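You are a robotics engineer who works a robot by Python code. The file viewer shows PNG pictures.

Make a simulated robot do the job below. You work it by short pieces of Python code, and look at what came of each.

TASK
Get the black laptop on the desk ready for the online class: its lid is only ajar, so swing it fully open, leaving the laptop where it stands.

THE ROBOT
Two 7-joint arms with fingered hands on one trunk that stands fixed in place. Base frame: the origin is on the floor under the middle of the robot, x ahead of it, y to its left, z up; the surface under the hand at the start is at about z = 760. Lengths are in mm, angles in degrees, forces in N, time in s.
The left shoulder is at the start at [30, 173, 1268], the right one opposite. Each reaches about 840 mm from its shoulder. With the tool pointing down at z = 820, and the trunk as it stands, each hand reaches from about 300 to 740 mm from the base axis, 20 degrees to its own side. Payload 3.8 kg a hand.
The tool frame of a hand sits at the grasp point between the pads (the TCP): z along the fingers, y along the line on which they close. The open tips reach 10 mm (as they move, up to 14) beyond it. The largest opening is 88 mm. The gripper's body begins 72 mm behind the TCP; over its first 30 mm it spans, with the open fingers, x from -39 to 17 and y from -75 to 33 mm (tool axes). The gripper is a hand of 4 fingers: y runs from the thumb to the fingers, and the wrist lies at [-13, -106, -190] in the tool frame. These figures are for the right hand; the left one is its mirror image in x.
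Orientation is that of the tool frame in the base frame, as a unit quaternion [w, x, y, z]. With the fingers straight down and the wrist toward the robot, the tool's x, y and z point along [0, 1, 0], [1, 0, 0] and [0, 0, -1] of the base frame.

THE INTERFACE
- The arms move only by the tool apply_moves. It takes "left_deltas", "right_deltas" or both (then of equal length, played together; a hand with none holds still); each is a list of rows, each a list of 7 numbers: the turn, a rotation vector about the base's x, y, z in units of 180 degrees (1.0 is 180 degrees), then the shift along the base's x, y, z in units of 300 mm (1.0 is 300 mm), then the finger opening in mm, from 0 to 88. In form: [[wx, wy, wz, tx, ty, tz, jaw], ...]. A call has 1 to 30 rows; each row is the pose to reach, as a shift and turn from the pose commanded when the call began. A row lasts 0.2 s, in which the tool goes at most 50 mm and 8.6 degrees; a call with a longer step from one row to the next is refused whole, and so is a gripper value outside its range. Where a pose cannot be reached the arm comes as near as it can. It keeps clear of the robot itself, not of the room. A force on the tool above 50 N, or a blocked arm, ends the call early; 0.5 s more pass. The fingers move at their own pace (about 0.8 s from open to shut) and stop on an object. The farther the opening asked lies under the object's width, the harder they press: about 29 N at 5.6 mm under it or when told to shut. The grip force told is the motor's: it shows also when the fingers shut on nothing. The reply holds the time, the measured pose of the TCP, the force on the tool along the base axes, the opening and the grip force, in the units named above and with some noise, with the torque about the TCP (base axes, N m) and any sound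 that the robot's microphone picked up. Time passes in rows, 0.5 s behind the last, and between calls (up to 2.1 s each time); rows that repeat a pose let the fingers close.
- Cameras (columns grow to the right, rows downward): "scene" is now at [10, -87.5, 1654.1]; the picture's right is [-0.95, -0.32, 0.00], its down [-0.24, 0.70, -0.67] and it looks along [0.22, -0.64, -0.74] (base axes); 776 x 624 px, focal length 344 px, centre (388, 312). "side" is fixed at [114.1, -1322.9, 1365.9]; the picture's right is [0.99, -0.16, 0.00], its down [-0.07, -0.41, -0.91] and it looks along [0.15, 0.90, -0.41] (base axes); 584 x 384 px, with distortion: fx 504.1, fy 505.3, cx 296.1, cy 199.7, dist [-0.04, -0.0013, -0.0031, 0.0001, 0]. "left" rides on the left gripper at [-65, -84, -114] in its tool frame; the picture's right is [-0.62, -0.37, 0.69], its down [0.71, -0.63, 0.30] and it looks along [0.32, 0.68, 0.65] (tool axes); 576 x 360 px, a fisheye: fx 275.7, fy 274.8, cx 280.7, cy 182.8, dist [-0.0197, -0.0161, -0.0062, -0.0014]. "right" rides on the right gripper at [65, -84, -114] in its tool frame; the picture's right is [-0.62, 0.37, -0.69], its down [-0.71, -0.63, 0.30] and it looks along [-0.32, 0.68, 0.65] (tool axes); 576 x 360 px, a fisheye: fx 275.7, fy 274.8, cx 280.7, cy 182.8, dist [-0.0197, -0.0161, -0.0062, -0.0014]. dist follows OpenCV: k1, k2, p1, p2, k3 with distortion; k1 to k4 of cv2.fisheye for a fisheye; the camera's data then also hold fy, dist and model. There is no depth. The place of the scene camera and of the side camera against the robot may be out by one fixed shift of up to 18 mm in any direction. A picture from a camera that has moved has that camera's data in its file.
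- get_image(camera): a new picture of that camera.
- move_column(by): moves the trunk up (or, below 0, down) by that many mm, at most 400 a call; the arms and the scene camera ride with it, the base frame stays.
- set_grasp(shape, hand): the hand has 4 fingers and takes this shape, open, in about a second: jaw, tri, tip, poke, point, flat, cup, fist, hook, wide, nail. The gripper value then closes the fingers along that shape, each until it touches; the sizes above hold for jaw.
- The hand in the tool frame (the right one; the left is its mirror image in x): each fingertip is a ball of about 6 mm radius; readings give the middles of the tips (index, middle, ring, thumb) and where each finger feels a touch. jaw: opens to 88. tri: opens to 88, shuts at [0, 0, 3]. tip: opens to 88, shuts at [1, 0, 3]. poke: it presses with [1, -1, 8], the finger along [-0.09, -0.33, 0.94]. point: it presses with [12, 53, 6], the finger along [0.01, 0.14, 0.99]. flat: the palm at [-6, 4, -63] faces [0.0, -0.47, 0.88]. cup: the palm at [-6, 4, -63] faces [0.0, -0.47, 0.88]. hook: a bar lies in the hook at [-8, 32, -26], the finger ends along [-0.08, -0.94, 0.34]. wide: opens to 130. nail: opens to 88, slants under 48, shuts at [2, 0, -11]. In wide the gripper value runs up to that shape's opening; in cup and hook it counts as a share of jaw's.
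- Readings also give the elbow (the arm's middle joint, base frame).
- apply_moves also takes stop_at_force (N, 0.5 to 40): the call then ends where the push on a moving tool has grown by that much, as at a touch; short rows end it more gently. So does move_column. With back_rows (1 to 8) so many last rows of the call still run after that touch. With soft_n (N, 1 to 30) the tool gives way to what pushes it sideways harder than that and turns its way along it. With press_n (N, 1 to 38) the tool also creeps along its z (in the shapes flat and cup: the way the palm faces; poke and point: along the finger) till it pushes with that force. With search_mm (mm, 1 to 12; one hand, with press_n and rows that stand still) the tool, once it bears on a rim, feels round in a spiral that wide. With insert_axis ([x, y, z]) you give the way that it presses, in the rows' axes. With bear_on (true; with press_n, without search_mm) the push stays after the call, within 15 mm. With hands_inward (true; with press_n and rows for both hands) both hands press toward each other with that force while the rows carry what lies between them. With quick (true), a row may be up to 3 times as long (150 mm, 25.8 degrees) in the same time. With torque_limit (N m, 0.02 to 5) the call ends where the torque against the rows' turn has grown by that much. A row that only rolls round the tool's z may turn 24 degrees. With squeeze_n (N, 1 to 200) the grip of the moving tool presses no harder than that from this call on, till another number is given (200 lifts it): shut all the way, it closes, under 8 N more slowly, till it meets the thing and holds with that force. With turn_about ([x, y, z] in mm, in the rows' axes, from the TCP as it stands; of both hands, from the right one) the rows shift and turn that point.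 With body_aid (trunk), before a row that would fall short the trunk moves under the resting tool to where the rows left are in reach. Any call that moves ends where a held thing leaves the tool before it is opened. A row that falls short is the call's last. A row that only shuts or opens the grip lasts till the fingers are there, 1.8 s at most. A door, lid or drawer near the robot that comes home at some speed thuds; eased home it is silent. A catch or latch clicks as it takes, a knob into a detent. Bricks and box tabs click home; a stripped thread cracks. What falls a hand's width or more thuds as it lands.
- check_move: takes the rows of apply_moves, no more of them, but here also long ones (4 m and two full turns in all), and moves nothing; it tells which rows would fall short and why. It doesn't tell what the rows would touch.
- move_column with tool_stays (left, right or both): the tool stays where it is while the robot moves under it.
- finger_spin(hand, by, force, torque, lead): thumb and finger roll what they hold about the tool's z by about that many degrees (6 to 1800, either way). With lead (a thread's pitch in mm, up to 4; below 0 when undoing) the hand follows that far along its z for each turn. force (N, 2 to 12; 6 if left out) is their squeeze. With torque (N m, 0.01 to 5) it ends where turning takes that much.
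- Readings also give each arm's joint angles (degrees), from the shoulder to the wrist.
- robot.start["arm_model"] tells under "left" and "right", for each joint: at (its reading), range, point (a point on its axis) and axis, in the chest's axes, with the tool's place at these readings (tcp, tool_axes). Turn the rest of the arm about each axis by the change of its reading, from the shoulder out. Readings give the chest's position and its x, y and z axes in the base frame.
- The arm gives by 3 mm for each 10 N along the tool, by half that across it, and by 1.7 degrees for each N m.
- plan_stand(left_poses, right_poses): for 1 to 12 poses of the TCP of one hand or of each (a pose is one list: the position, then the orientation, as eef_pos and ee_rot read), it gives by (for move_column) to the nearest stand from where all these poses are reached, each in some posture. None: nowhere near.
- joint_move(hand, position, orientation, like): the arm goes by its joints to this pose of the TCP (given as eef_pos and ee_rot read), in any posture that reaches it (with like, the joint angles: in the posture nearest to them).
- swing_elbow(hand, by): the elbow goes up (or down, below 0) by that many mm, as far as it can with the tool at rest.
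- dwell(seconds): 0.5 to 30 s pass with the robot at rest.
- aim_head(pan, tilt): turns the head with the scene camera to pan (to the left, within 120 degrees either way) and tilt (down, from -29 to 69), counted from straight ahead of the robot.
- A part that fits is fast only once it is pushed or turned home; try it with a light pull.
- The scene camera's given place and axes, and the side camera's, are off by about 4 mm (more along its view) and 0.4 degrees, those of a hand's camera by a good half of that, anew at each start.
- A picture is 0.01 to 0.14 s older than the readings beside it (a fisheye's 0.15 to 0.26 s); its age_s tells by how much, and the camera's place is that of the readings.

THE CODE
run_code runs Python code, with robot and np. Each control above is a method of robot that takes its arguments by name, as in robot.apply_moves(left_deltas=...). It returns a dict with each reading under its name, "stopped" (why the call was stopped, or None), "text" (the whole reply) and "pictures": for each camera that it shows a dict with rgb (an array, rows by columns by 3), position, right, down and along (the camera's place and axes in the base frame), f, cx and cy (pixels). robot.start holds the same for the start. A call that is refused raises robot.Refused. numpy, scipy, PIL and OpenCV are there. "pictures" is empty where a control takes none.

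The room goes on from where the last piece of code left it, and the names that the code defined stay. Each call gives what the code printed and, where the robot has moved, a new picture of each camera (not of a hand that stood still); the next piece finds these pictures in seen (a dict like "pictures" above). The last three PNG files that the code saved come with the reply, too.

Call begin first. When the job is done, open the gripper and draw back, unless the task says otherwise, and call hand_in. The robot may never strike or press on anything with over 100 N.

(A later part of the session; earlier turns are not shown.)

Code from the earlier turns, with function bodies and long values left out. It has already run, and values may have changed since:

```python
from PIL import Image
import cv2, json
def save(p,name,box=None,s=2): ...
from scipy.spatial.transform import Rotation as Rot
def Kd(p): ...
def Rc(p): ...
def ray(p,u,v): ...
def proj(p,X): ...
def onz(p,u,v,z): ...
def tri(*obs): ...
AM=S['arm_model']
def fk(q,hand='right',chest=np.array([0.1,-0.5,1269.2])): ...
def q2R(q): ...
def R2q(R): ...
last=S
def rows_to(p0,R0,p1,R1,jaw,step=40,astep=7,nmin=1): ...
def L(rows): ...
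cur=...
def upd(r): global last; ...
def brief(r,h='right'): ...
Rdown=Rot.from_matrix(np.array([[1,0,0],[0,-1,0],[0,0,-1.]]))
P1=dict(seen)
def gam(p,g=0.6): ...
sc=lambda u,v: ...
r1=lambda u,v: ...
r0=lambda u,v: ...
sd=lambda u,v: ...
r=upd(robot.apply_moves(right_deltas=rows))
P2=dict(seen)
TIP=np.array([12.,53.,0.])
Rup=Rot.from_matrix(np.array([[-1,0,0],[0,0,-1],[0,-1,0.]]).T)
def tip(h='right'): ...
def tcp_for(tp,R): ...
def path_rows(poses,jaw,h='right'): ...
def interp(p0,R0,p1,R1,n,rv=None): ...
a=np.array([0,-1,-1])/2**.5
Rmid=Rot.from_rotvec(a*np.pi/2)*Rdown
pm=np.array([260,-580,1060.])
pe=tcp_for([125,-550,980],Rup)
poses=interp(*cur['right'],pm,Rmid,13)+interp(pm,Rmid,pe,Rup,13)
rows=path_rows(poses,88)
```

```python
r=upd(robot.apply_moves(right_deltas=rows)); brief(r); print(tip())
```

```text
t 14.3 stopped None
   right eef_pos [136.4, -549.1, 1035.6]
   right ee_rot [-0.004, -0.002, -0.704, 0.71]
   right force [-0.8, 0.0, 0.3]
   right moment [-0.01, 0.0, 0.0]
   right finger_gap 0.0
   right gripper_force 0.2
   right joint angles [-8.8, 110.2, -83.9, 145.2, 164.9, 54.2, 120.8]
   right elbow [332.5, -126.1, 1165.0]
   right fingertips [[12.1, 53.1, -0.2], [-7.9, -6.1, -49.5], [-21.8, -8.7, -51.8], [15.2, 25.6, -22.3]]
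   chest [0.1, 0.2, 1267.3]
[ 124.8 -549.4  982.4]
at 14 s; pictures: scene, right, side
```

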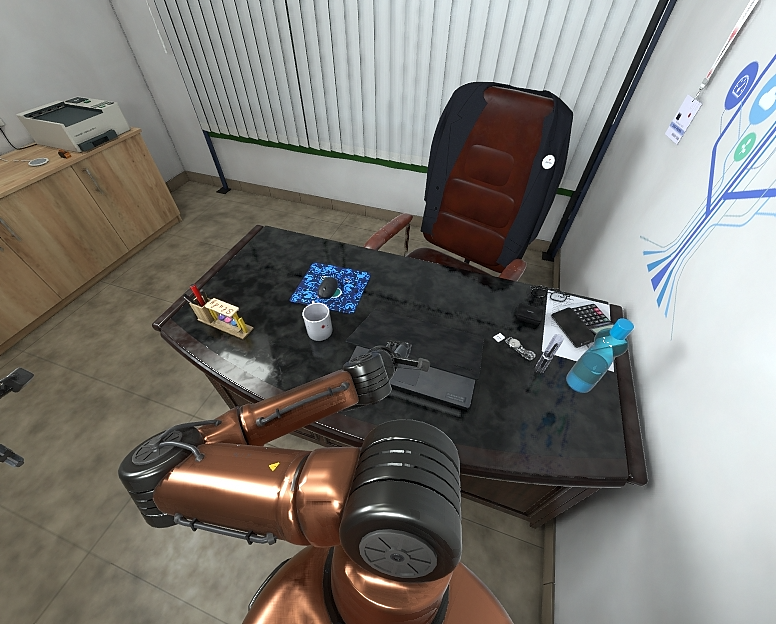

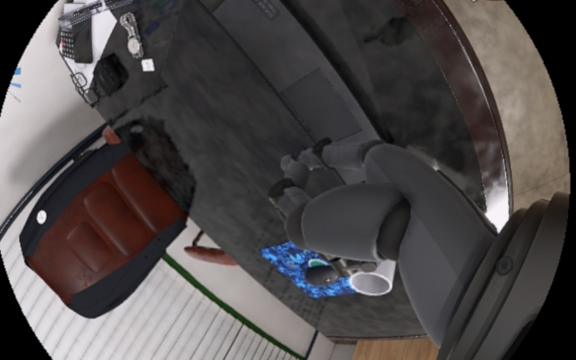

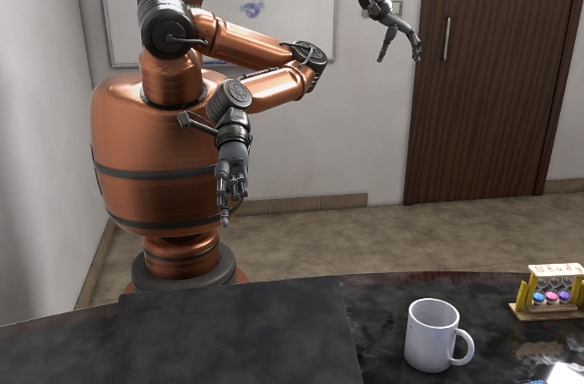

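```python
from scipy.optimize import least_squares
print(fk(last['right_joint angles'],chest=np.array(last['chest position']))[0],cur['right'][0])
rng=np.array(AM['right']['range'])
def ik(p,R,q0,cz=1268,w=0.02,mid=0.0):
    Rm=R.as_matrix(); ch=np.array([0,0,cz]); q0=np.array(q0,float)
    def res(q):
        pp,RR,_=fk(q,chest=ch)
        nq=(q-rng.mean(1))/(rng[:,1]-rng[:,0])*2
        return np.r_[pp-p,Rot.from_matrix(RR@Rm.T).as_rotvec()*300,w*(q-q0),mid*nq**4]
    s=least_squares(res,np.clip(q0,rng[:,0]+1e-3,rng[:,1]-1e-3),bounds=(rng[:,0],rng[:,1]))
    return s.x,np.linalg.norm(s.fun[:6])
H=np.array([-816.,778.])
def arc(th,r=235,off=9,x=125):
    t=np.radians(th); return np.array([x,H[0]+r*np.cos(t)+off*np.sin(t),H[1]+r*np.sin(t)-off*np.cos(t)])
rs=np.random.RandomState(0)
for cz in (1268,1380):
  sols=[]
  for i in range(25):
    q,e=ik(tcp_for(arc(24),Rup),Rup,rs.uniform(rng[:,0],rng[:,1]),cz,w=0.0,mid=3)
    if e<1 and not any(np.abs(q-s).max()<8 for s in sols): sols.append(q)
  for q in sols: print(cz,q,'elbow',fk(q,chest=np.array([0,0,cz]))[2][3],'margin',np.minimum(q-rng[:,0],rng[:,1]-q).min().round())
```

```text
[ 137.  -548.5 1034.9] [ 136.4 -549.1 1035.6]
1268 [  41.8   62.5  -28.9  122.9 -156.2   62.6   25.1] elbow [ 242.5 -414.7 1309.1] margin 8.0
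1268 [104.8  68.5  39.5 122.9  11.6 -83.3 143.9] elbow [ -27.8 -492.  1250.6] margin 24.0
1268 [  17.4   84.6  -56.6  122.9   18.1  -49.8 -116.2] elbow [ 329.  -294.2 1235.6] margin 24.0
1268 [ -68.3  -74.7 -132.7  122.9    8.   -85.   134.4] elbow [ -63.5 -480.5 1222.2] margin 9.0
1380 [  37.1   87.6  -37.   102.7 -149.4   55.3   37.8] elbow [ 274.6 -367.5 1293.5] margin 15.0
1380 [102.9  86.6  35.4 102.7   1.5 -78.8 143. ] elbow [ -22.6 -470.4 1261.4] margin 26.0
1380 [  29.9   94.   -45.3  102.7   31.4  -50.  -131.1] elbow [ 294.6 -327.4 1273.8] margin 24.0
at 14 s; pictures: none, as the robot has not moved
```

```python
q=np.array([17.4,84.6,-56.6,122.9,18.1,-49.8,-116.2])
for th in (24,35,50,65,80,95):
    q,e=ik(tcp_for(arc(th),Rup),Rup,q,1268,w=0.02,mid=2); print(th,arc(th),q,round(e,1),fk(q)[2][3])
pt=tcp_for([150,-600,1010],Rup)
qt,e=ik(pt,Rup,[17.4,84.6,-56.6,122.9,18.1,-49.8,-116.2],w=0.02,mid=2); print(qt,e)
q0=np.array(last['right_joint angles'])
for s in np.linspace(0,1,11):
    p,Rm,pts=fk(q0+(qt-q0)*s); print(round(s,1),'tcp',p,'tip',p+Rm@TIP,'cam',p+Rm@[65,-84,-114],'wrist',pts[5],'elbow',pts[3])
```

```text
24 [ 125.  -597.7  865.4] [  17.4   84.6  -56.6  122.9   18.1  -49.8 -116.2] 0.0 [ 329.1 -294.8 1236.8]
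35 [ 125.  -618.3  905.4] [  16.3   79.2  -62.   125.4   10.3  -48.1 -114. ] 0.0 [ 328.  -301.6 1269.8]
50 [ 125.  -658.1  952.2] [  16.7   72.5  -69.2  123.8   -0.9  -43.9 -111.1] 0.0 [ 318.5 -316.8 1307.7]
65 [ 125.  -708.5  987.2] [  19.8   67.   -73.6  116.9  -11.7  -38.2 -107.6] 0.0 [ 301.2 -339.7 1333.2]
80 [ 125.  -766.3 1007.9] [  26.2   63.   -73.6  105.4  -21.5  -31.5 -103.1] 0.0 [ 276.8 -370.5 1344. ]
95 [ 125.  -827.5 1012.9] [ 35.9  60.9 -68.7  89.9 -31.2 -23.9 -97.4] 0.0 [ 244.  -407.3 1339. ]
[   0.8   65.5  -74.1  136.8    0.2  -40.5 -113.9] 0.019589024886787827
0.0 tcp [ 137.  -549.2 1036.8] tip [ 125.5 -549.7  983.6] cam [  71.  -434.5 1119. ] wrist [ 148.2 -358.4 1141. ] elbow [ 333.  -123.8 1165.4]
0.1 tcp [ 104.6 -535.9 1017.9] tip [  67.1 -531.4  978.8] cam [  81.  -448.5 1144.6] wrist [ 150.8 -362.7 1141.3] elbow [ 341.  -135.4 1185.9]
0.2 tcp [  77.8 -518.2 1004.8] tip [  25.5 -516.7  990. ] cam [ 108.5 -467.9 1149. ] wrist [ 153.4 -367.  1142. ] elbow [ 347.1 -147.7 1206.8]
0.3 tcp [  54.  -499.1  999.4] tip [   1.8 -511.7 1007.6] cam [ 139.9 -479.9 1128. ] wrist [ 156.2 -371.6 1143.3] elbow [ 351.3 -160.5 1227.9]
0.4 tcp [  32.5 -483.7 1004.2] tip [  -6.3 -516.7 1023.3] cam [ 161.  -473.2 1091.6] wrist [ 159.1 -376.4 1145.1] elbow [ 353.6 -173.6 1249.1]
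0.5 tcp [  15.3 -478.8 1019.4] tip [  -2.5 -528.4 1032.5] cam [ 162.8 -447.2 1058.6] wrist [ 162.  -381.4 1147.5] elbow [ 354.  -186.9 1270.4]
0.6 tcp [   7.4 -489.7 1041.1] tip [  10.2 -543.6 1035.1] cam [ 144.  -414.9 1045.7] wrist [ 164.9 -386.7 1150.5] elbow [ 352.4 -200.4 1291.6]
0.7 tcp [  15.1 -516.9 1061.6] tip [  30.4 -560.4 1032.7] cam [ 113.  -395.7 1058.2] wrist [ 167.6 -392.3 1154.3] elbow [ 348.9 -213.8 1312.7]
0.8 tcp [  43.8 -553.4 1073.4] tip [  59.1 -577.5 1027.2] cam [  85.  -403.9 1088.5] wrist [ 170.3 -398.1 1158.8] elbow [ 343.4 -227.  1333.5]
0.9 tcp [  94.5 -586.1 1073.4] tip [  98.4 -592.7 1019.6] cam [  76.3 -439.3 1122.4] wrist [ 172.6 -404.3 1164. ] elbow [ 336.  -239.9 1353.9]
1.0 tcp [ 162.1 -600.5 1064.2] tip [ 150.1 -600.5 1011.2] cam [  97.1 -486.5 1148.2] wrist [ 174.6 -410.7 1170. ] elbow [ 326.8 -252.3 1373.9]
at 14 s; pictures: none, as the robot has not moved
```

```python
r=upd(robot.joint_move(hand='right',position=[float(x) for x in pt],orientation=R2q(Rup),like=[float(x) for x in qt])); brief(r); print(tip())
```

```text
t 19.3 stopped None
   right eef_pos [162.7, -599.8, 1060.9]
   right ee_rot [0.002, -0.001, -0.707, 0.707]
   right force [-0.3, -1.0, -0.2]
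   right moment [0.03, -0.01, -0.02]
   right finger_gap 0.0
   right gripper_force 0.1
   right joint angles [0.8, 64.9, -73.7, 136.8, 1.1, -40.2, -115.1]
   right elbow [327.8, -253.5, 1375.2]
   right fingertips [[12.1, 53.1, -0.2], [-7.9, -6.1, -49.5], [-21.8, -8.7, -51.8], [15.2, 25.6, -22.3]]
   chest [0.9, -0.4, 1267.1]
[ 150.5 -599.5 1007.8]
at 19 s; pictures: scene, right, side
```

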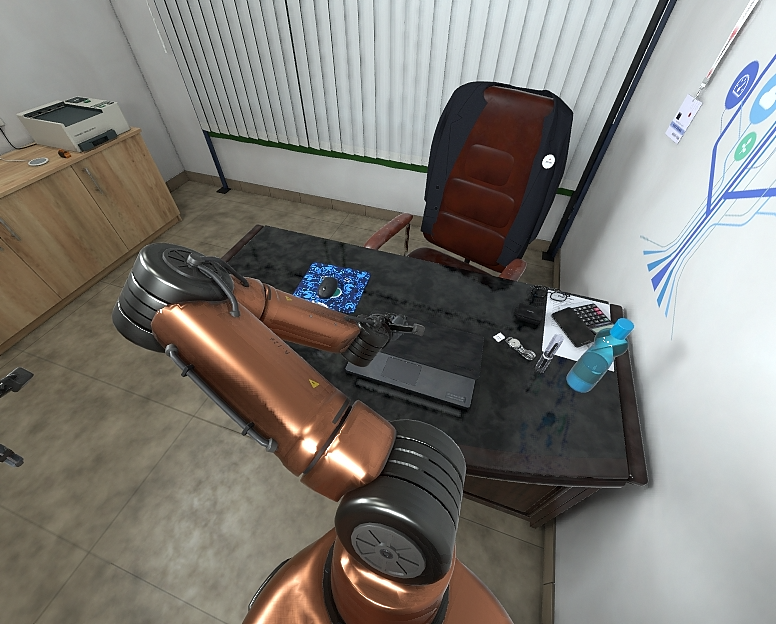

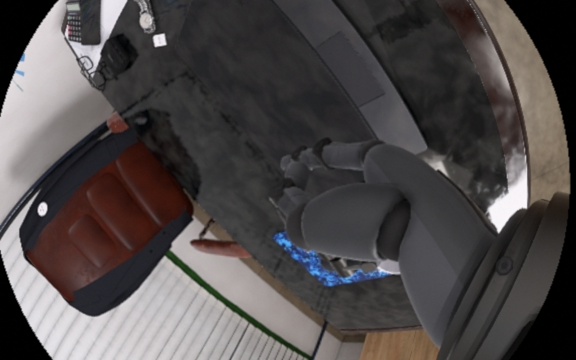

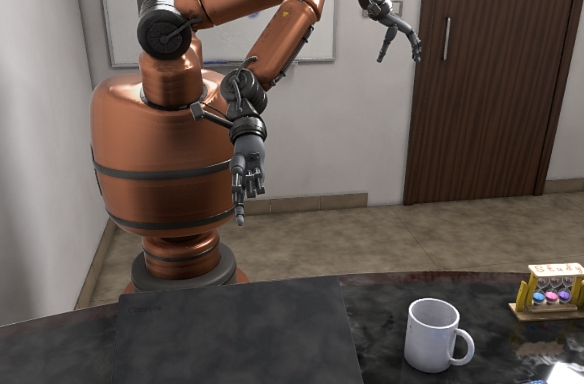

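```python
P3=dict(seen)
def go_tip(wps,R=None,step=25,**kw):
    p,Rr=cur['right']; poses=[]
    tp=p+Rr.apply(TIP)
    for w in wps:
        if isinstance(w,tuple): w,R1=w
        else: R1=R if R is not None else Rr
        w=np.array(w,float)
        n=int(max(1,np.ceil(np.linalg.norm(w-tp)/step),np.ceil(np.degrees((R1*Rr.inv()).magnitude())/6)))
        for t,RR in interp(tp,Rr,w,R1,n): poses.append((tcp_for(t,RR),RR))
        tp,Rr=w,R1
    rows=path_rows(poses,88)
    c=robot.check_move(right_deltas=rows)['text']
    if not c.startswith('every row'): print(c); return None
    r=upd(robot.apply_moves(right_deltas=rows,**kw)); brief(r); print('tip',tip()); return r
r=go_tip([[125,-555,960],[125,-555,850]],R=Rup)
P4={'right':robot.get_image(camera='right')['pictures']['right']}
im=gam(P4['right'],0.55).copy()
im=cv2.resize(im,None,fx=3,fy=3,interpolation=cv2.INTER_CUBIC)
def dots(im,p,X,s=3,c=(255,0,0),o=(0,0)):
    for u,v in proj(p,X): cv2.circle(im,(int((u+.5-o[0])*s),int((v+.5-o[1])*s)),2,c,-1)
dots(im,P4['right'],[[x,-591,880] for x in np.linspace(-62,313,16)])
dots(im,P4['right'],[[x,-563,776] for x in np.linspace(-62,313,16)],c=(0,255,0))
dots(im,P4['right'],[tip()],c=(255,255,0))
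Image.fromarray(im).save('right.png')
```

```text
t 22.1 stopped None
   right eef_pos [137.9, -555.5, 903.6]
   right ee_rot [0.0, -0.002, 0.707, -0.707]
   right force [-0.3, -0.7, -0.9]
   right moment [0.0, 0.01, -0.01]
   right finger_gap 0.0
   right gripper_force 0.1
   right joint angles [10.9, 92.1, -54.8, 126.5, 23.4, -50.7, -110.5]
   right elbow [342.3, -246.0, 1209.7]
   right fingertips [[12.1, 53.1, -0.2], [-7.9, -6.1, -49.5], [-21.8, -8.7, -51.8], [15.2, 25.6, -22.3]]
   chest [1.4, -0.7, 1268.9]
tip [ 125.6 -555.3  850.5]
at 22 s; pictures: scene, right, side, right.png
```

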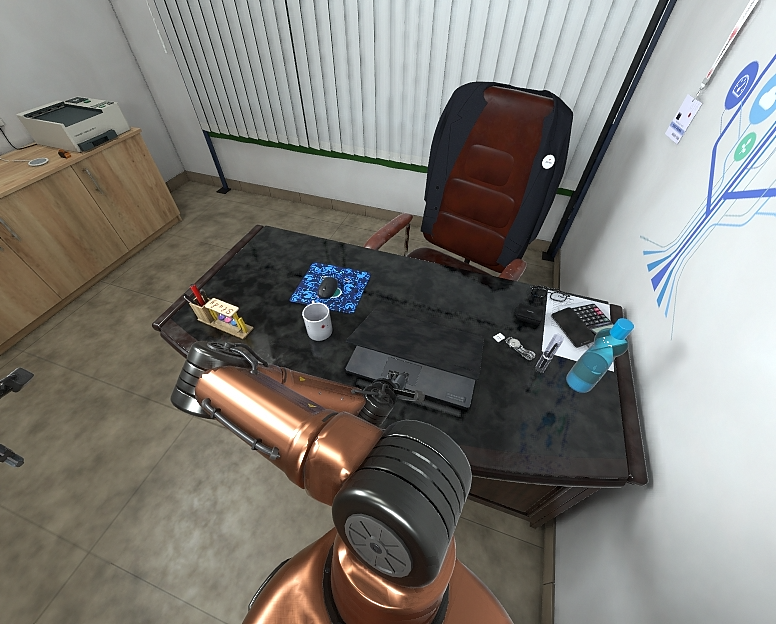

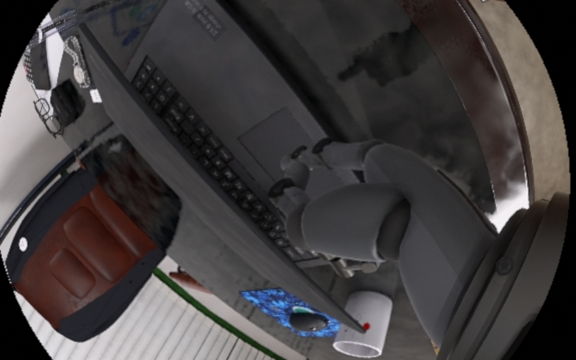

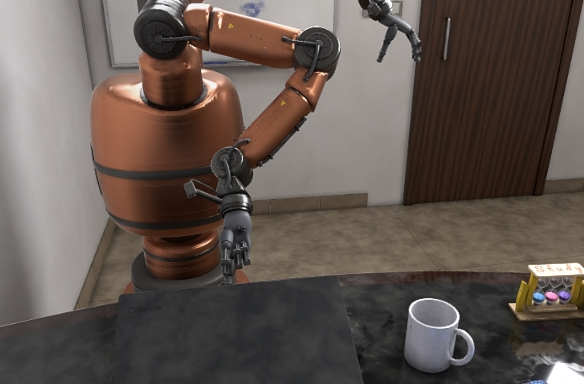

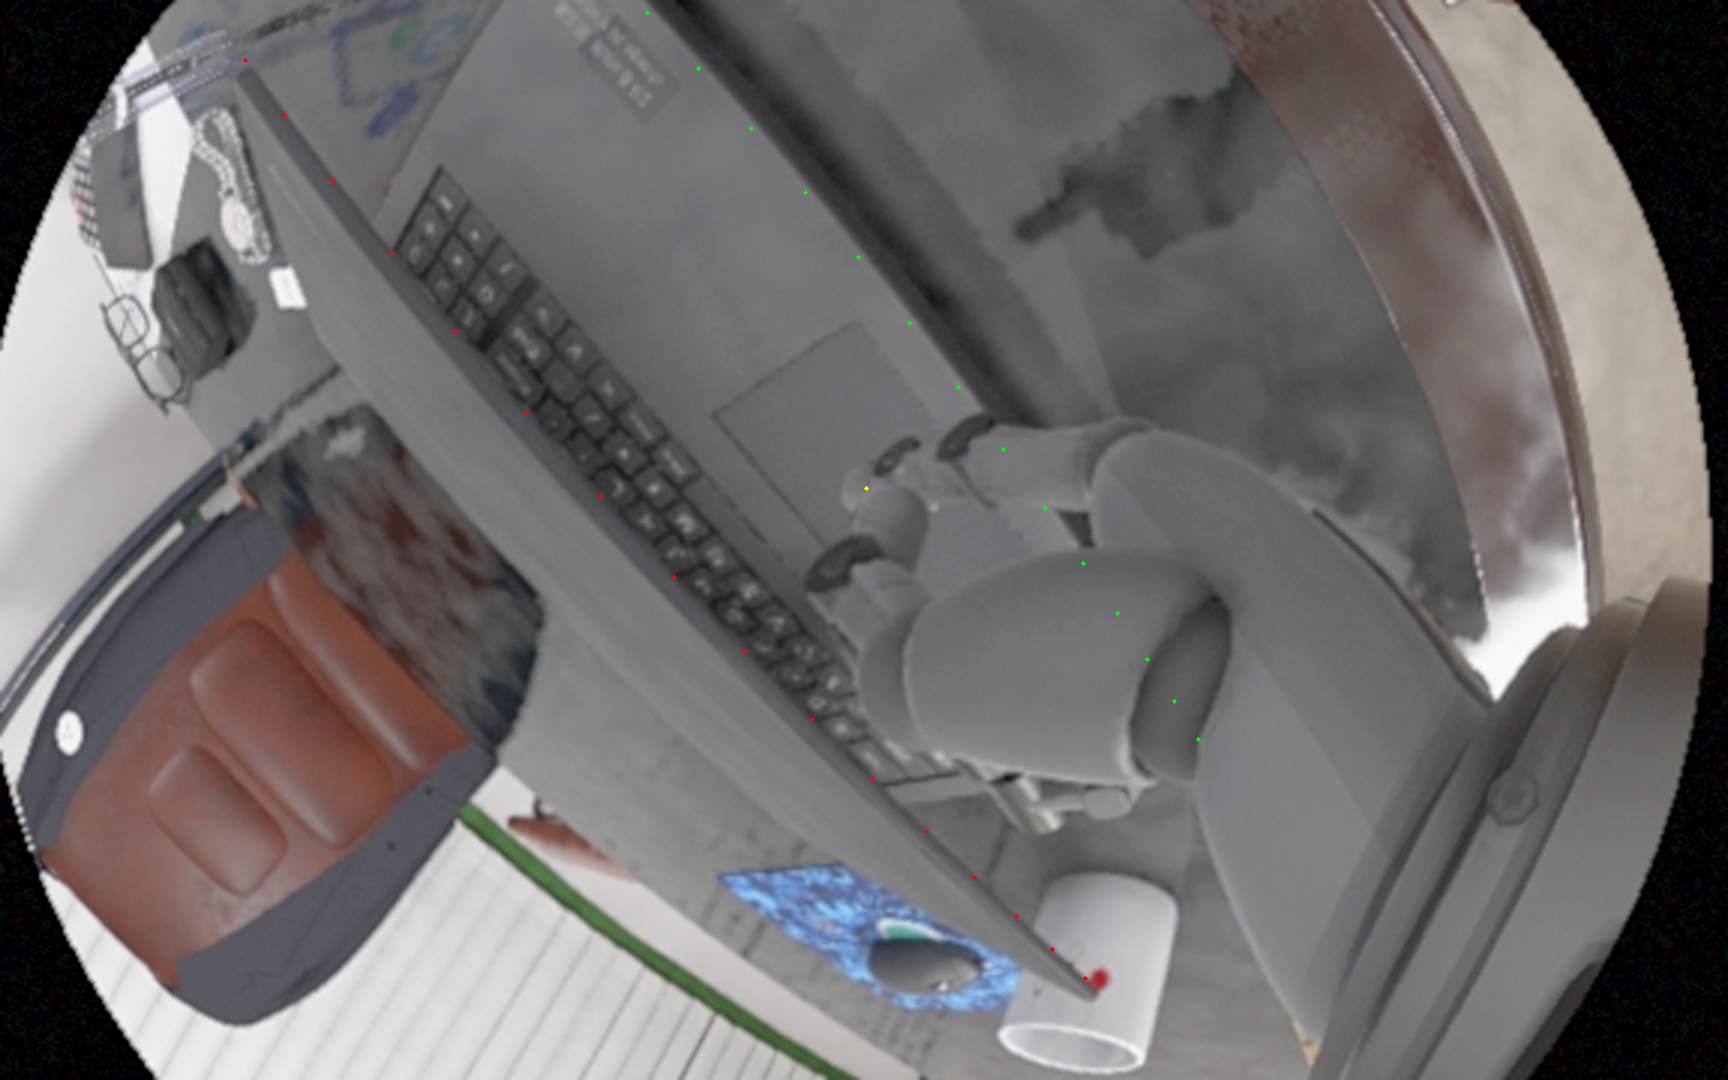

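```python
Rup10=Rot.from_euler('x',-10,degrees=True)*Rup
print(Rup10.apply([0,0,1]))
def arc(th,r=232,off=6,x=125):
    t=np.radians(th); return np.array([x,H[0]+r*np.cos(t)+off*np.sin(t),H[1]+r*np.sin(t)-off*np.cos(t)])
print(arc(21),arc(24.4))
r=go_tip([[125,-570,855]],R=Rup10)
r=go_tip([[125,-598,856],arc(22.5)],R=Rup10,step=8,stop_at_force=3)
```

```text
[ 0.  -1.   0.2]
[ 125.  -597.3  855.5] [ 125.  -602.2  868.4]
t 23.0 stopped None
   right eef_pos [137.3, -561.3, 907.3]
   right ee_rot [-0.003, 0.0, -0.643, 0.766]
   right force [0.0, -0.2, -0.2]
   right moment [0.01, 0.01, -0.01]
   right finger_gap 0.0
   right gripper_force 0.0
   right joint angles [8.6, 100.5, -54.8, 122.5, 39.0, -51.1, -113.0]
   right elbow [334.2, -217.7, 1169.0]
   right fingertips [[12.1, 53.1, -0.2], [-7.9, -6.1, -49.5], [-21.8, -8.7, -51.8], [15.2, 25.6, -22.3]]
   chest [1.3, -0.8, 1268.9]
tip [ 125.4 -570.4  854.9]
t 24.7 stopped None
   right eef_pos [135.7, -590.4, 915.3]
   right ee_rot [0.001, -0.003, -0.644, 0.765]
   right force [0.3, -0.1, -0.1]
   right moment [0.01, 0.01, 0.0]
   right finger_gap 0.0
   right gripper_force 0.1
   right joint angles [12.1, 98.4, -57.9, 120.0, 35.0, -49.9, -113.2]
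   right elbow [335.0, -243.6, 1176.7]
   right fingertips [[12.1, 53.1, -0.2], [-7.9, -6.1, -49.5], [-21.8, -8.7, -51.8], [15.2, 25.6, -22.3]]
   chest [0.5, 0.5, 1270.6]
tip [ 123.7 -599.2  862.9]
at 25 s; pictures: scene, right, side
```

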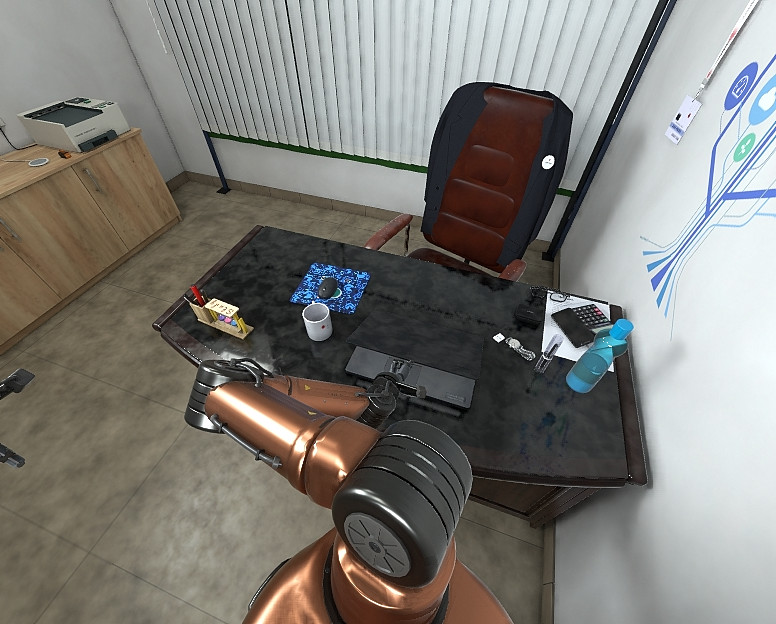

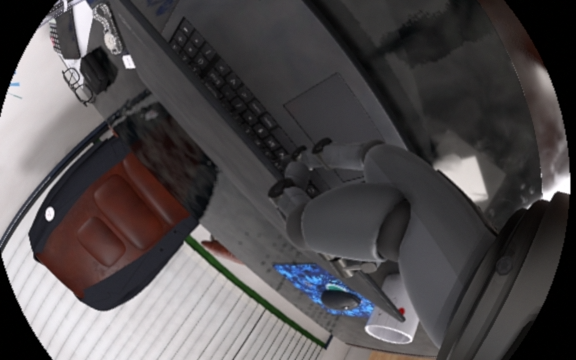

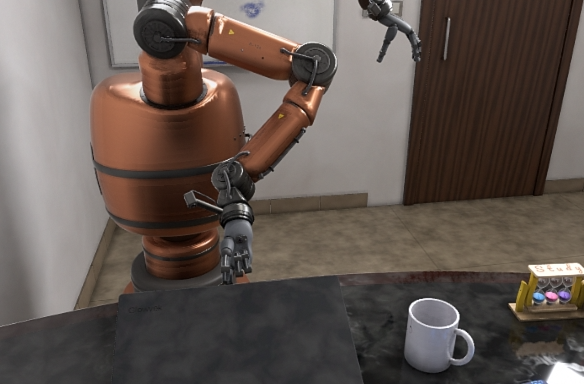

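```python
r=go_tip([arc(t) for t in (24,26,28,30,32)],R=Rup10,step=12,stop_at_force=10)
print(r['text'][:300])
d=upd(robot.dwell(seconds=1)); print(d['right_force'],d['right_moment'],d['right_fingertips']); print([l for l in d['text'].split('\n') if 'touch' in l or 'feel' in l])
def lidpts(th,Ln=247,n=16):
    t=np.radians(th); e=[H[0]+Ln*np.cos(t),H[1]+Ln*np.sin(t)]
    pts=[[x,*e] for x in np.linspace(-62,313,n)]
    for x in (-62,313): pts+=[[x,H[0]+l*np.cos(t),H[1]+l*np.sin(t)] for l in np.linspace(0,Ln,8)]
    return np.array(pts)
basepts=np.array([[x,-563,776] for x in np.linspace(-62,313,16)]+[[x,y,776] for x in (-62,313) for y in np.linspace(-563,-816,8)])
def view(th,cam='right',s=3,g=0.55):
    p=robot.get_image(camera=cam)['pictures'][cam]
    im=cv2.resize(gam(p,g),None,fx=s,fy=s,interpolation=cv2.INTER_CUBIC)
    dots(im,p,lidpts(th),s); dots(im,p,basepts,s,c=(0,255,0)); dots(im,p,[tip()],s,c=(255,255,0))
    Image.fromarray(im).save(cam+'.png'); return p
P5={'right':view(32)}
```

```text
t 26.7 stopped None
   right eef_pos [137.4, -604.5, 945.1]
   right ee_rot [0.0, 0.002, -0.645, 0.764]
   right force [-0.6, 1.5, -5.4]
   right moment [0.16, -0.03, 0.05]
   right finger_gap 0.0
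   right gripper_force 0.1
   right joint angles [12.2, 94.0, -61.4, 123.1, 28.5, -50.4, -111.9]
   right elbow [339.8, -252.1, 1199.0]
   right fingertips [[12.3, 53.2, 0.0], [-7.9, -6.1, -49.5], [-21.8, -8.7, -51.8], [15.2, 25.6, -22.3]]
   chest [0.5, 0.1, 1270.6]
tip [ 125.  -613.5  892.7]
time_s: 26.7
left_eef_pos: [590.7, -67.5, 1167.6]
left_ee_rot: [-0.001, 0.707, 0.707, 0.0]
left_force: [-0.4, 0.1, 1.1]
left_moment: [-0.01, 0.02, 0.03]
left_finger_gap: 87.7
left_gripper_force: 0.0
left_shape: jaw
left_fingertips: [[-4.8, 49.5, 1.8], [8.9, 49.3, 3.3], [24.0, 50.7, 0.1], [-0.3, -51.
[0.4, 0.5, -5.4] [0.08, -0.09, -0.03] [[11.5, 52.2, -0.1], [-7.9, -6.1, -49.5], [-21.8, -8.7, -51.8], [15.2, 25.6, -22.3]]
['right_touch: [[11.9, 49.5, 1.6], -, -, -]']
at 28 s; pictures: scene, right, side, right.png
```

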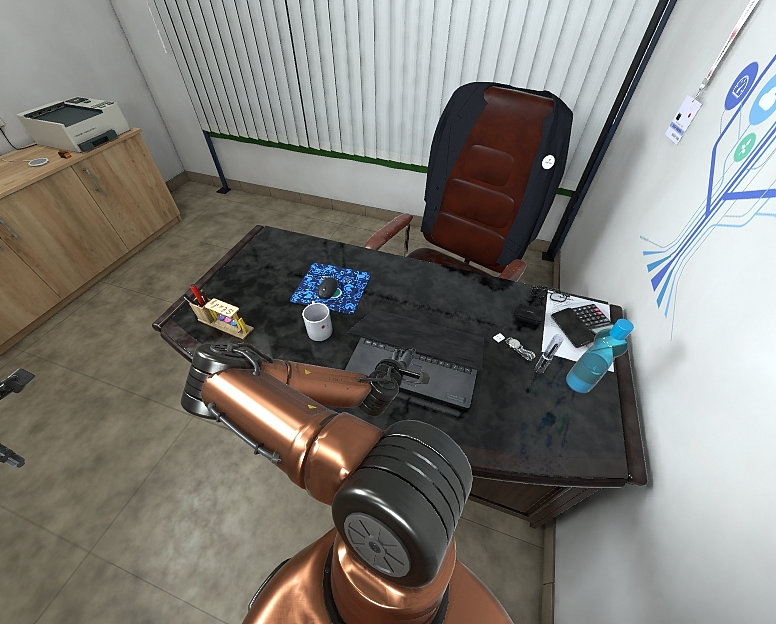

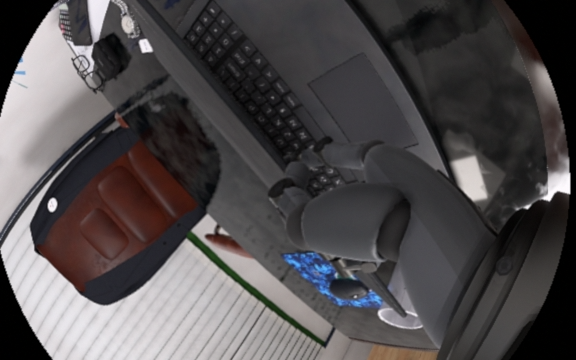

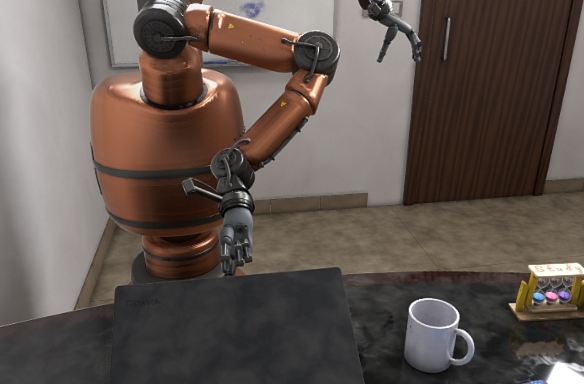

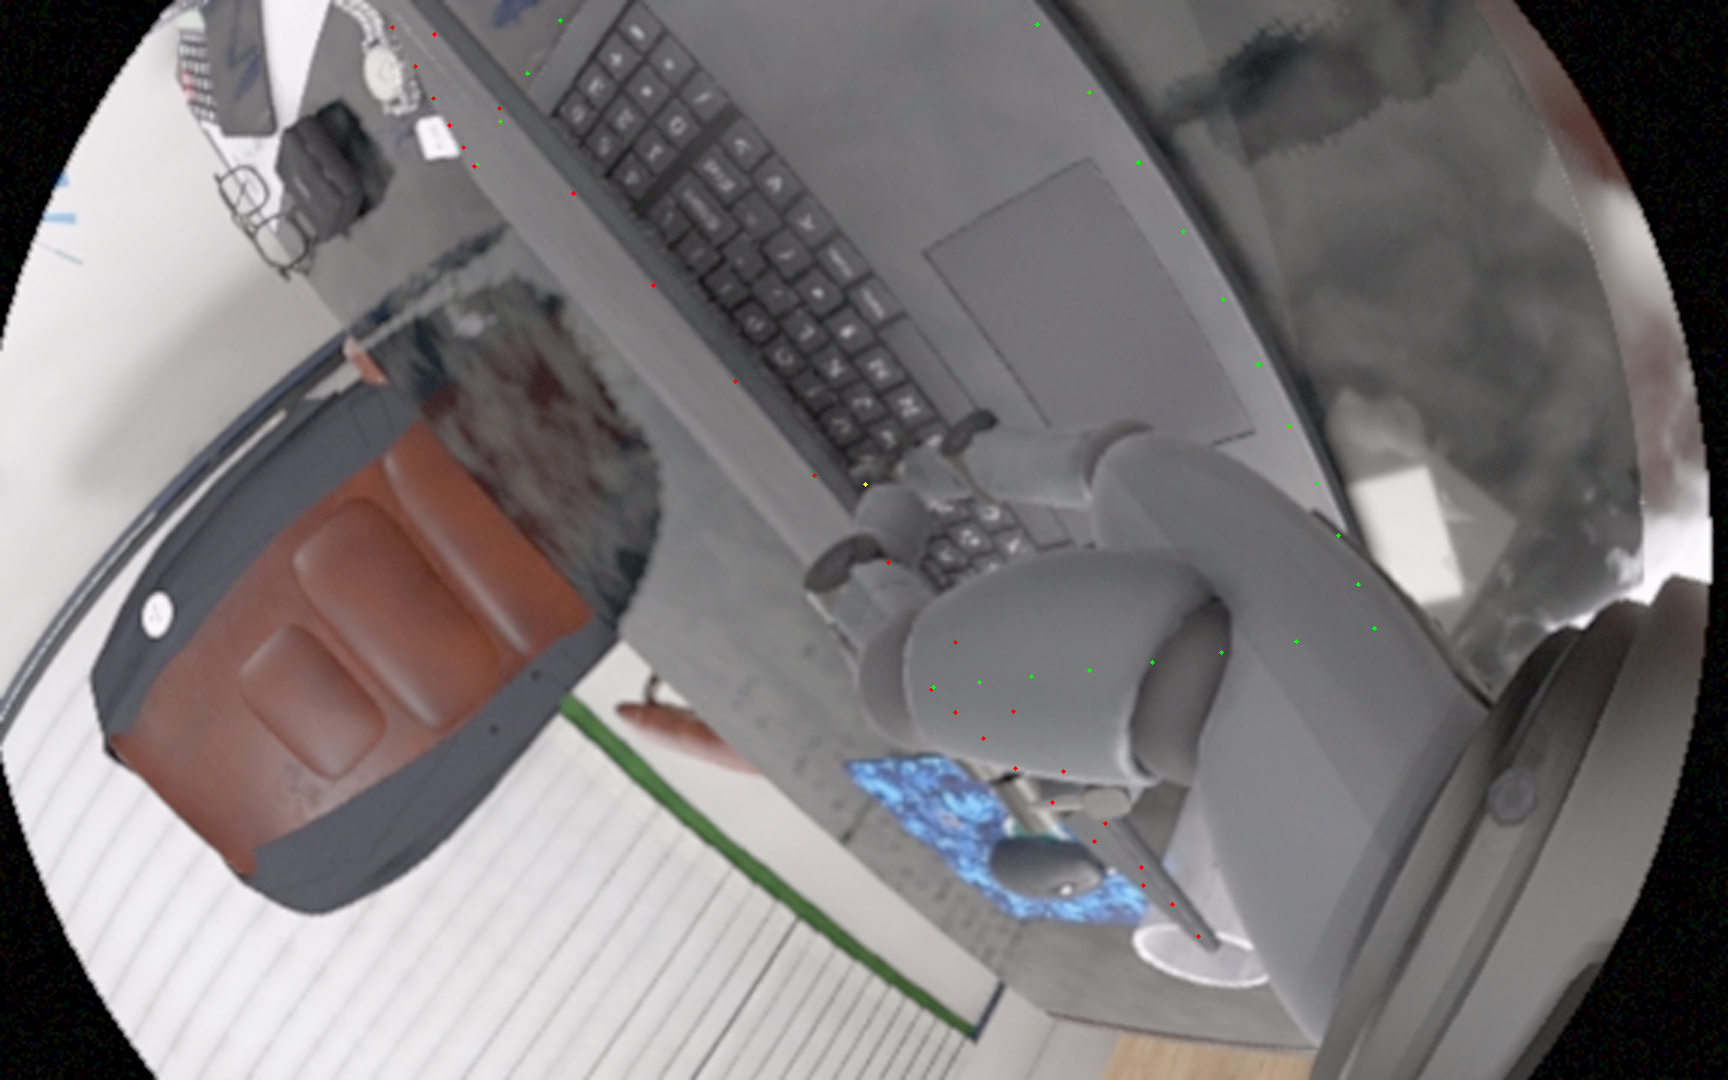

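```python
def feel():
    d=upd(robot.dwell(seconds=1)); print('F',d['right_force'],'M',d['right_moment'],'tip',tip(),[l for l in d['text'].split('\n') if 'touch' in l or 'sound' in l]); return d
r=go_tip([arc(t) for t in np.arange(34,56.1,2)],R=Rup10,step=14,stop_at_force=6)
feel()
P6={'right':view(55)}
```

```text
t 32.3 stopped None
   right eef_pos [136.0, -672.6, 1021.8]
   right ee_rot [-0.002, 0.001, -0.643, 0.766]
   right force [1.1, 1.8, -4.8]
   right moment [0.2, -0.05, -0.03]
   right finger_gap 0.1
   right gripper_force 0.0
   right joint angles [15.8, 80.0, -72.0, 122.9, 10.5, -47.9, -111.4]
   right elbow [325.9, -301.9, 1265.6]
   right fingertips [[11.5, 52.2, -0.1], [-7.9, -6.1, -49.5], [-21.8, -8.7, -51.8], [15.2, 25.6, -22.3]]
   chest [1.3, 0.8, 1264.2]
tip [ 124.6 -681.6  970.4]
F [-0.2, 2.1, -3.1] M [0.18, -0.03, 0.01] tip [ 125.1 -681.5  970.6] ['right_touch: [[11.2, 49.9, 4.5], -, -, -]']
at 33 s; pictures: scene, right, side, right.png
```

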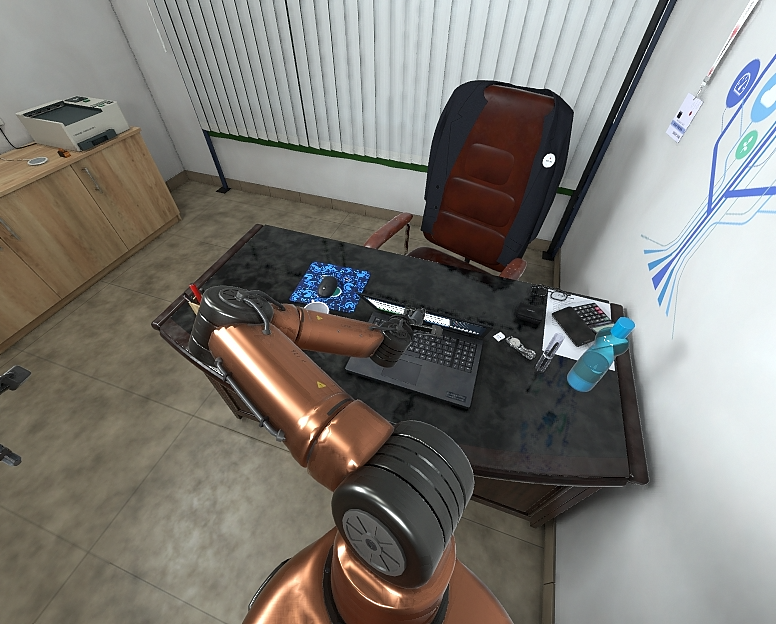

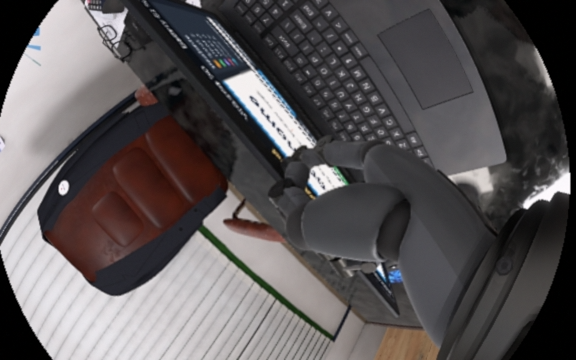

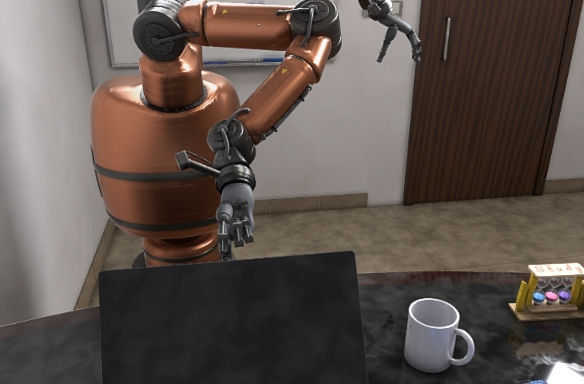

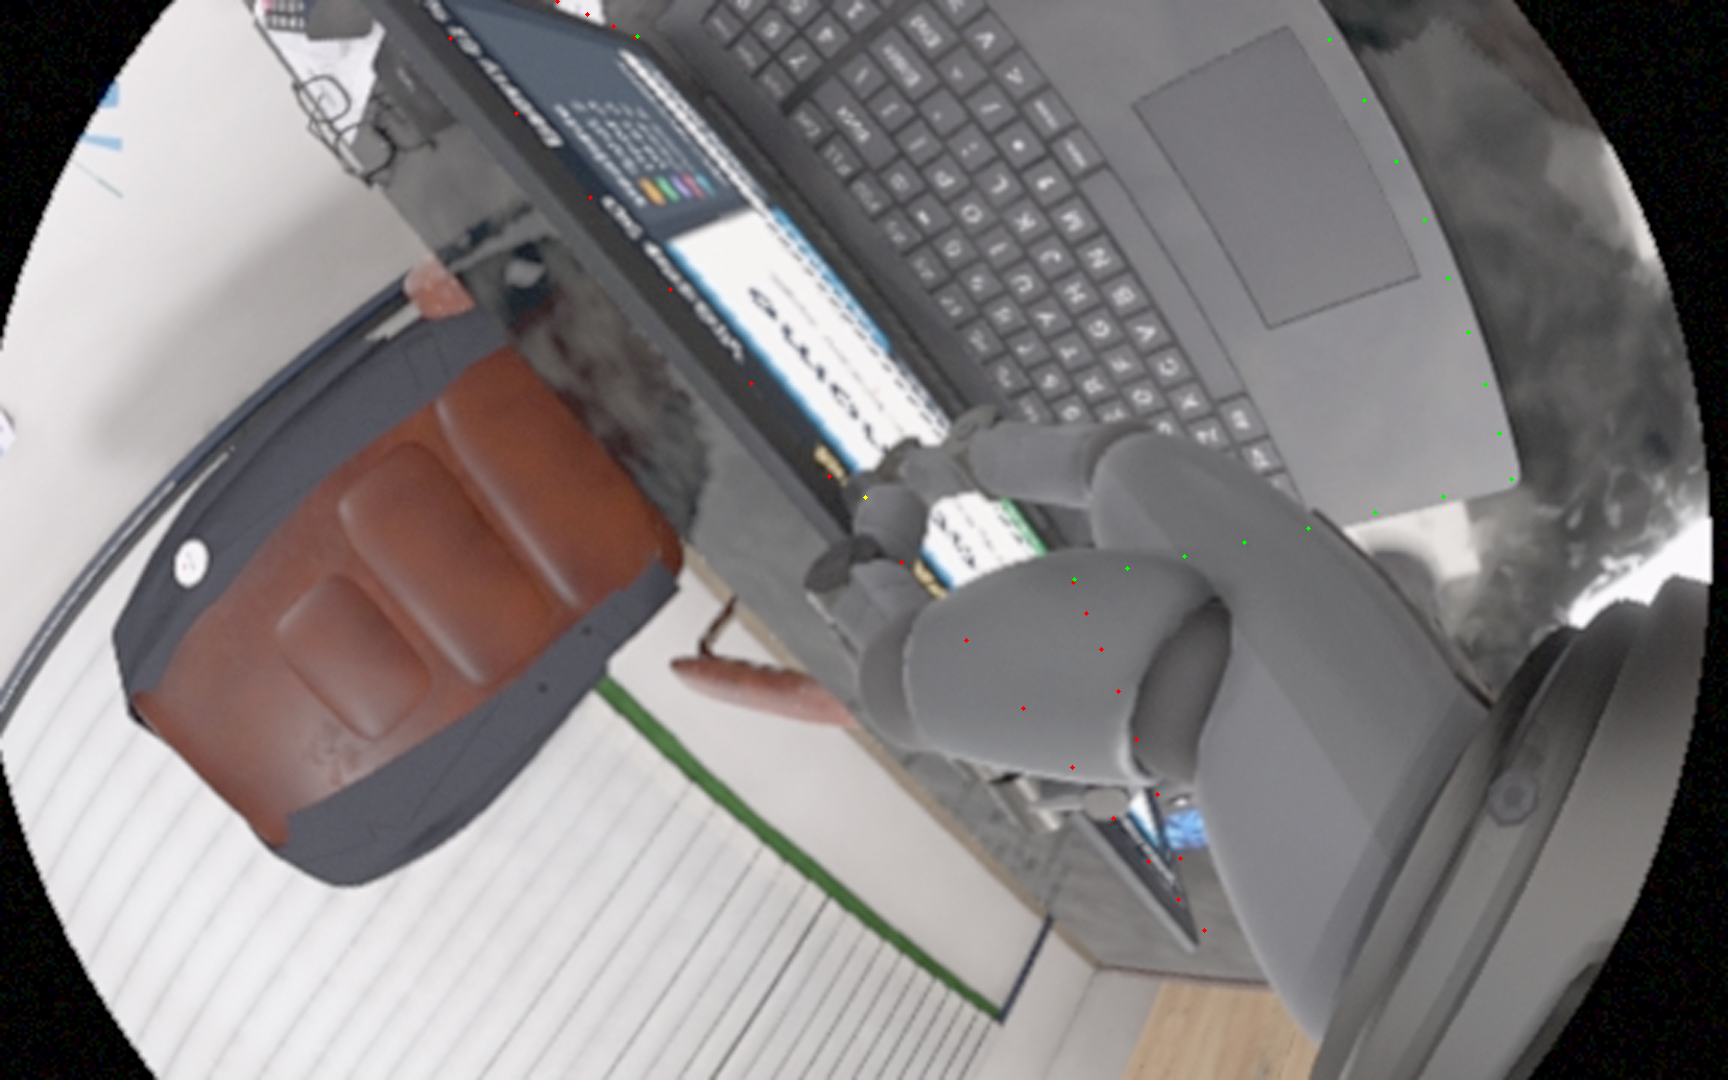

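```python
r=go_tip([arc(t,r=232+min(3,(t-56)*0.2)) for t in np.arange(58,90.1,2)],R=Rup10,step=14,stop_at_force=5)
feel()
P7={'right':view(90)}
```

```text
t 39.4 stopped None
   right eef_pos [136.3, -800.0, 1067.0]
   right ee_rot [0.002, -0.004, -0.641, 0.768]
   right force [0.1, 3.4, -0.3]
   right moment [0.17, -0.02, 0.01]
   right finger_gap 80.6
   right gripper_force 0.0
   right joint angles [29.6, 70.4, -75.2, 99.0, -4.3, -33.8, -110.2]
   right elbow [279.3, -377.8, 1297.4]
   right fingertips [[12.0, 52.6, -0.1], [-7.9, -6.1, -49.5], [-21.8, -8.7, -51.8], [15.2, 25.6, -22.3]]
   chest [0.9, -0.1, 1266.4]
tip [ 124.4 -809.2 1015.2]
F [-0.2, 0.2, -0.2] M [0.13, 0.06, -0.01] tip [ 124.5 -809.5 1015.4] ['right_touch: [[9.4, 55.8, 4.5], -, -, -]']
at 40 s; pictures: scene, right, side, right.png
```

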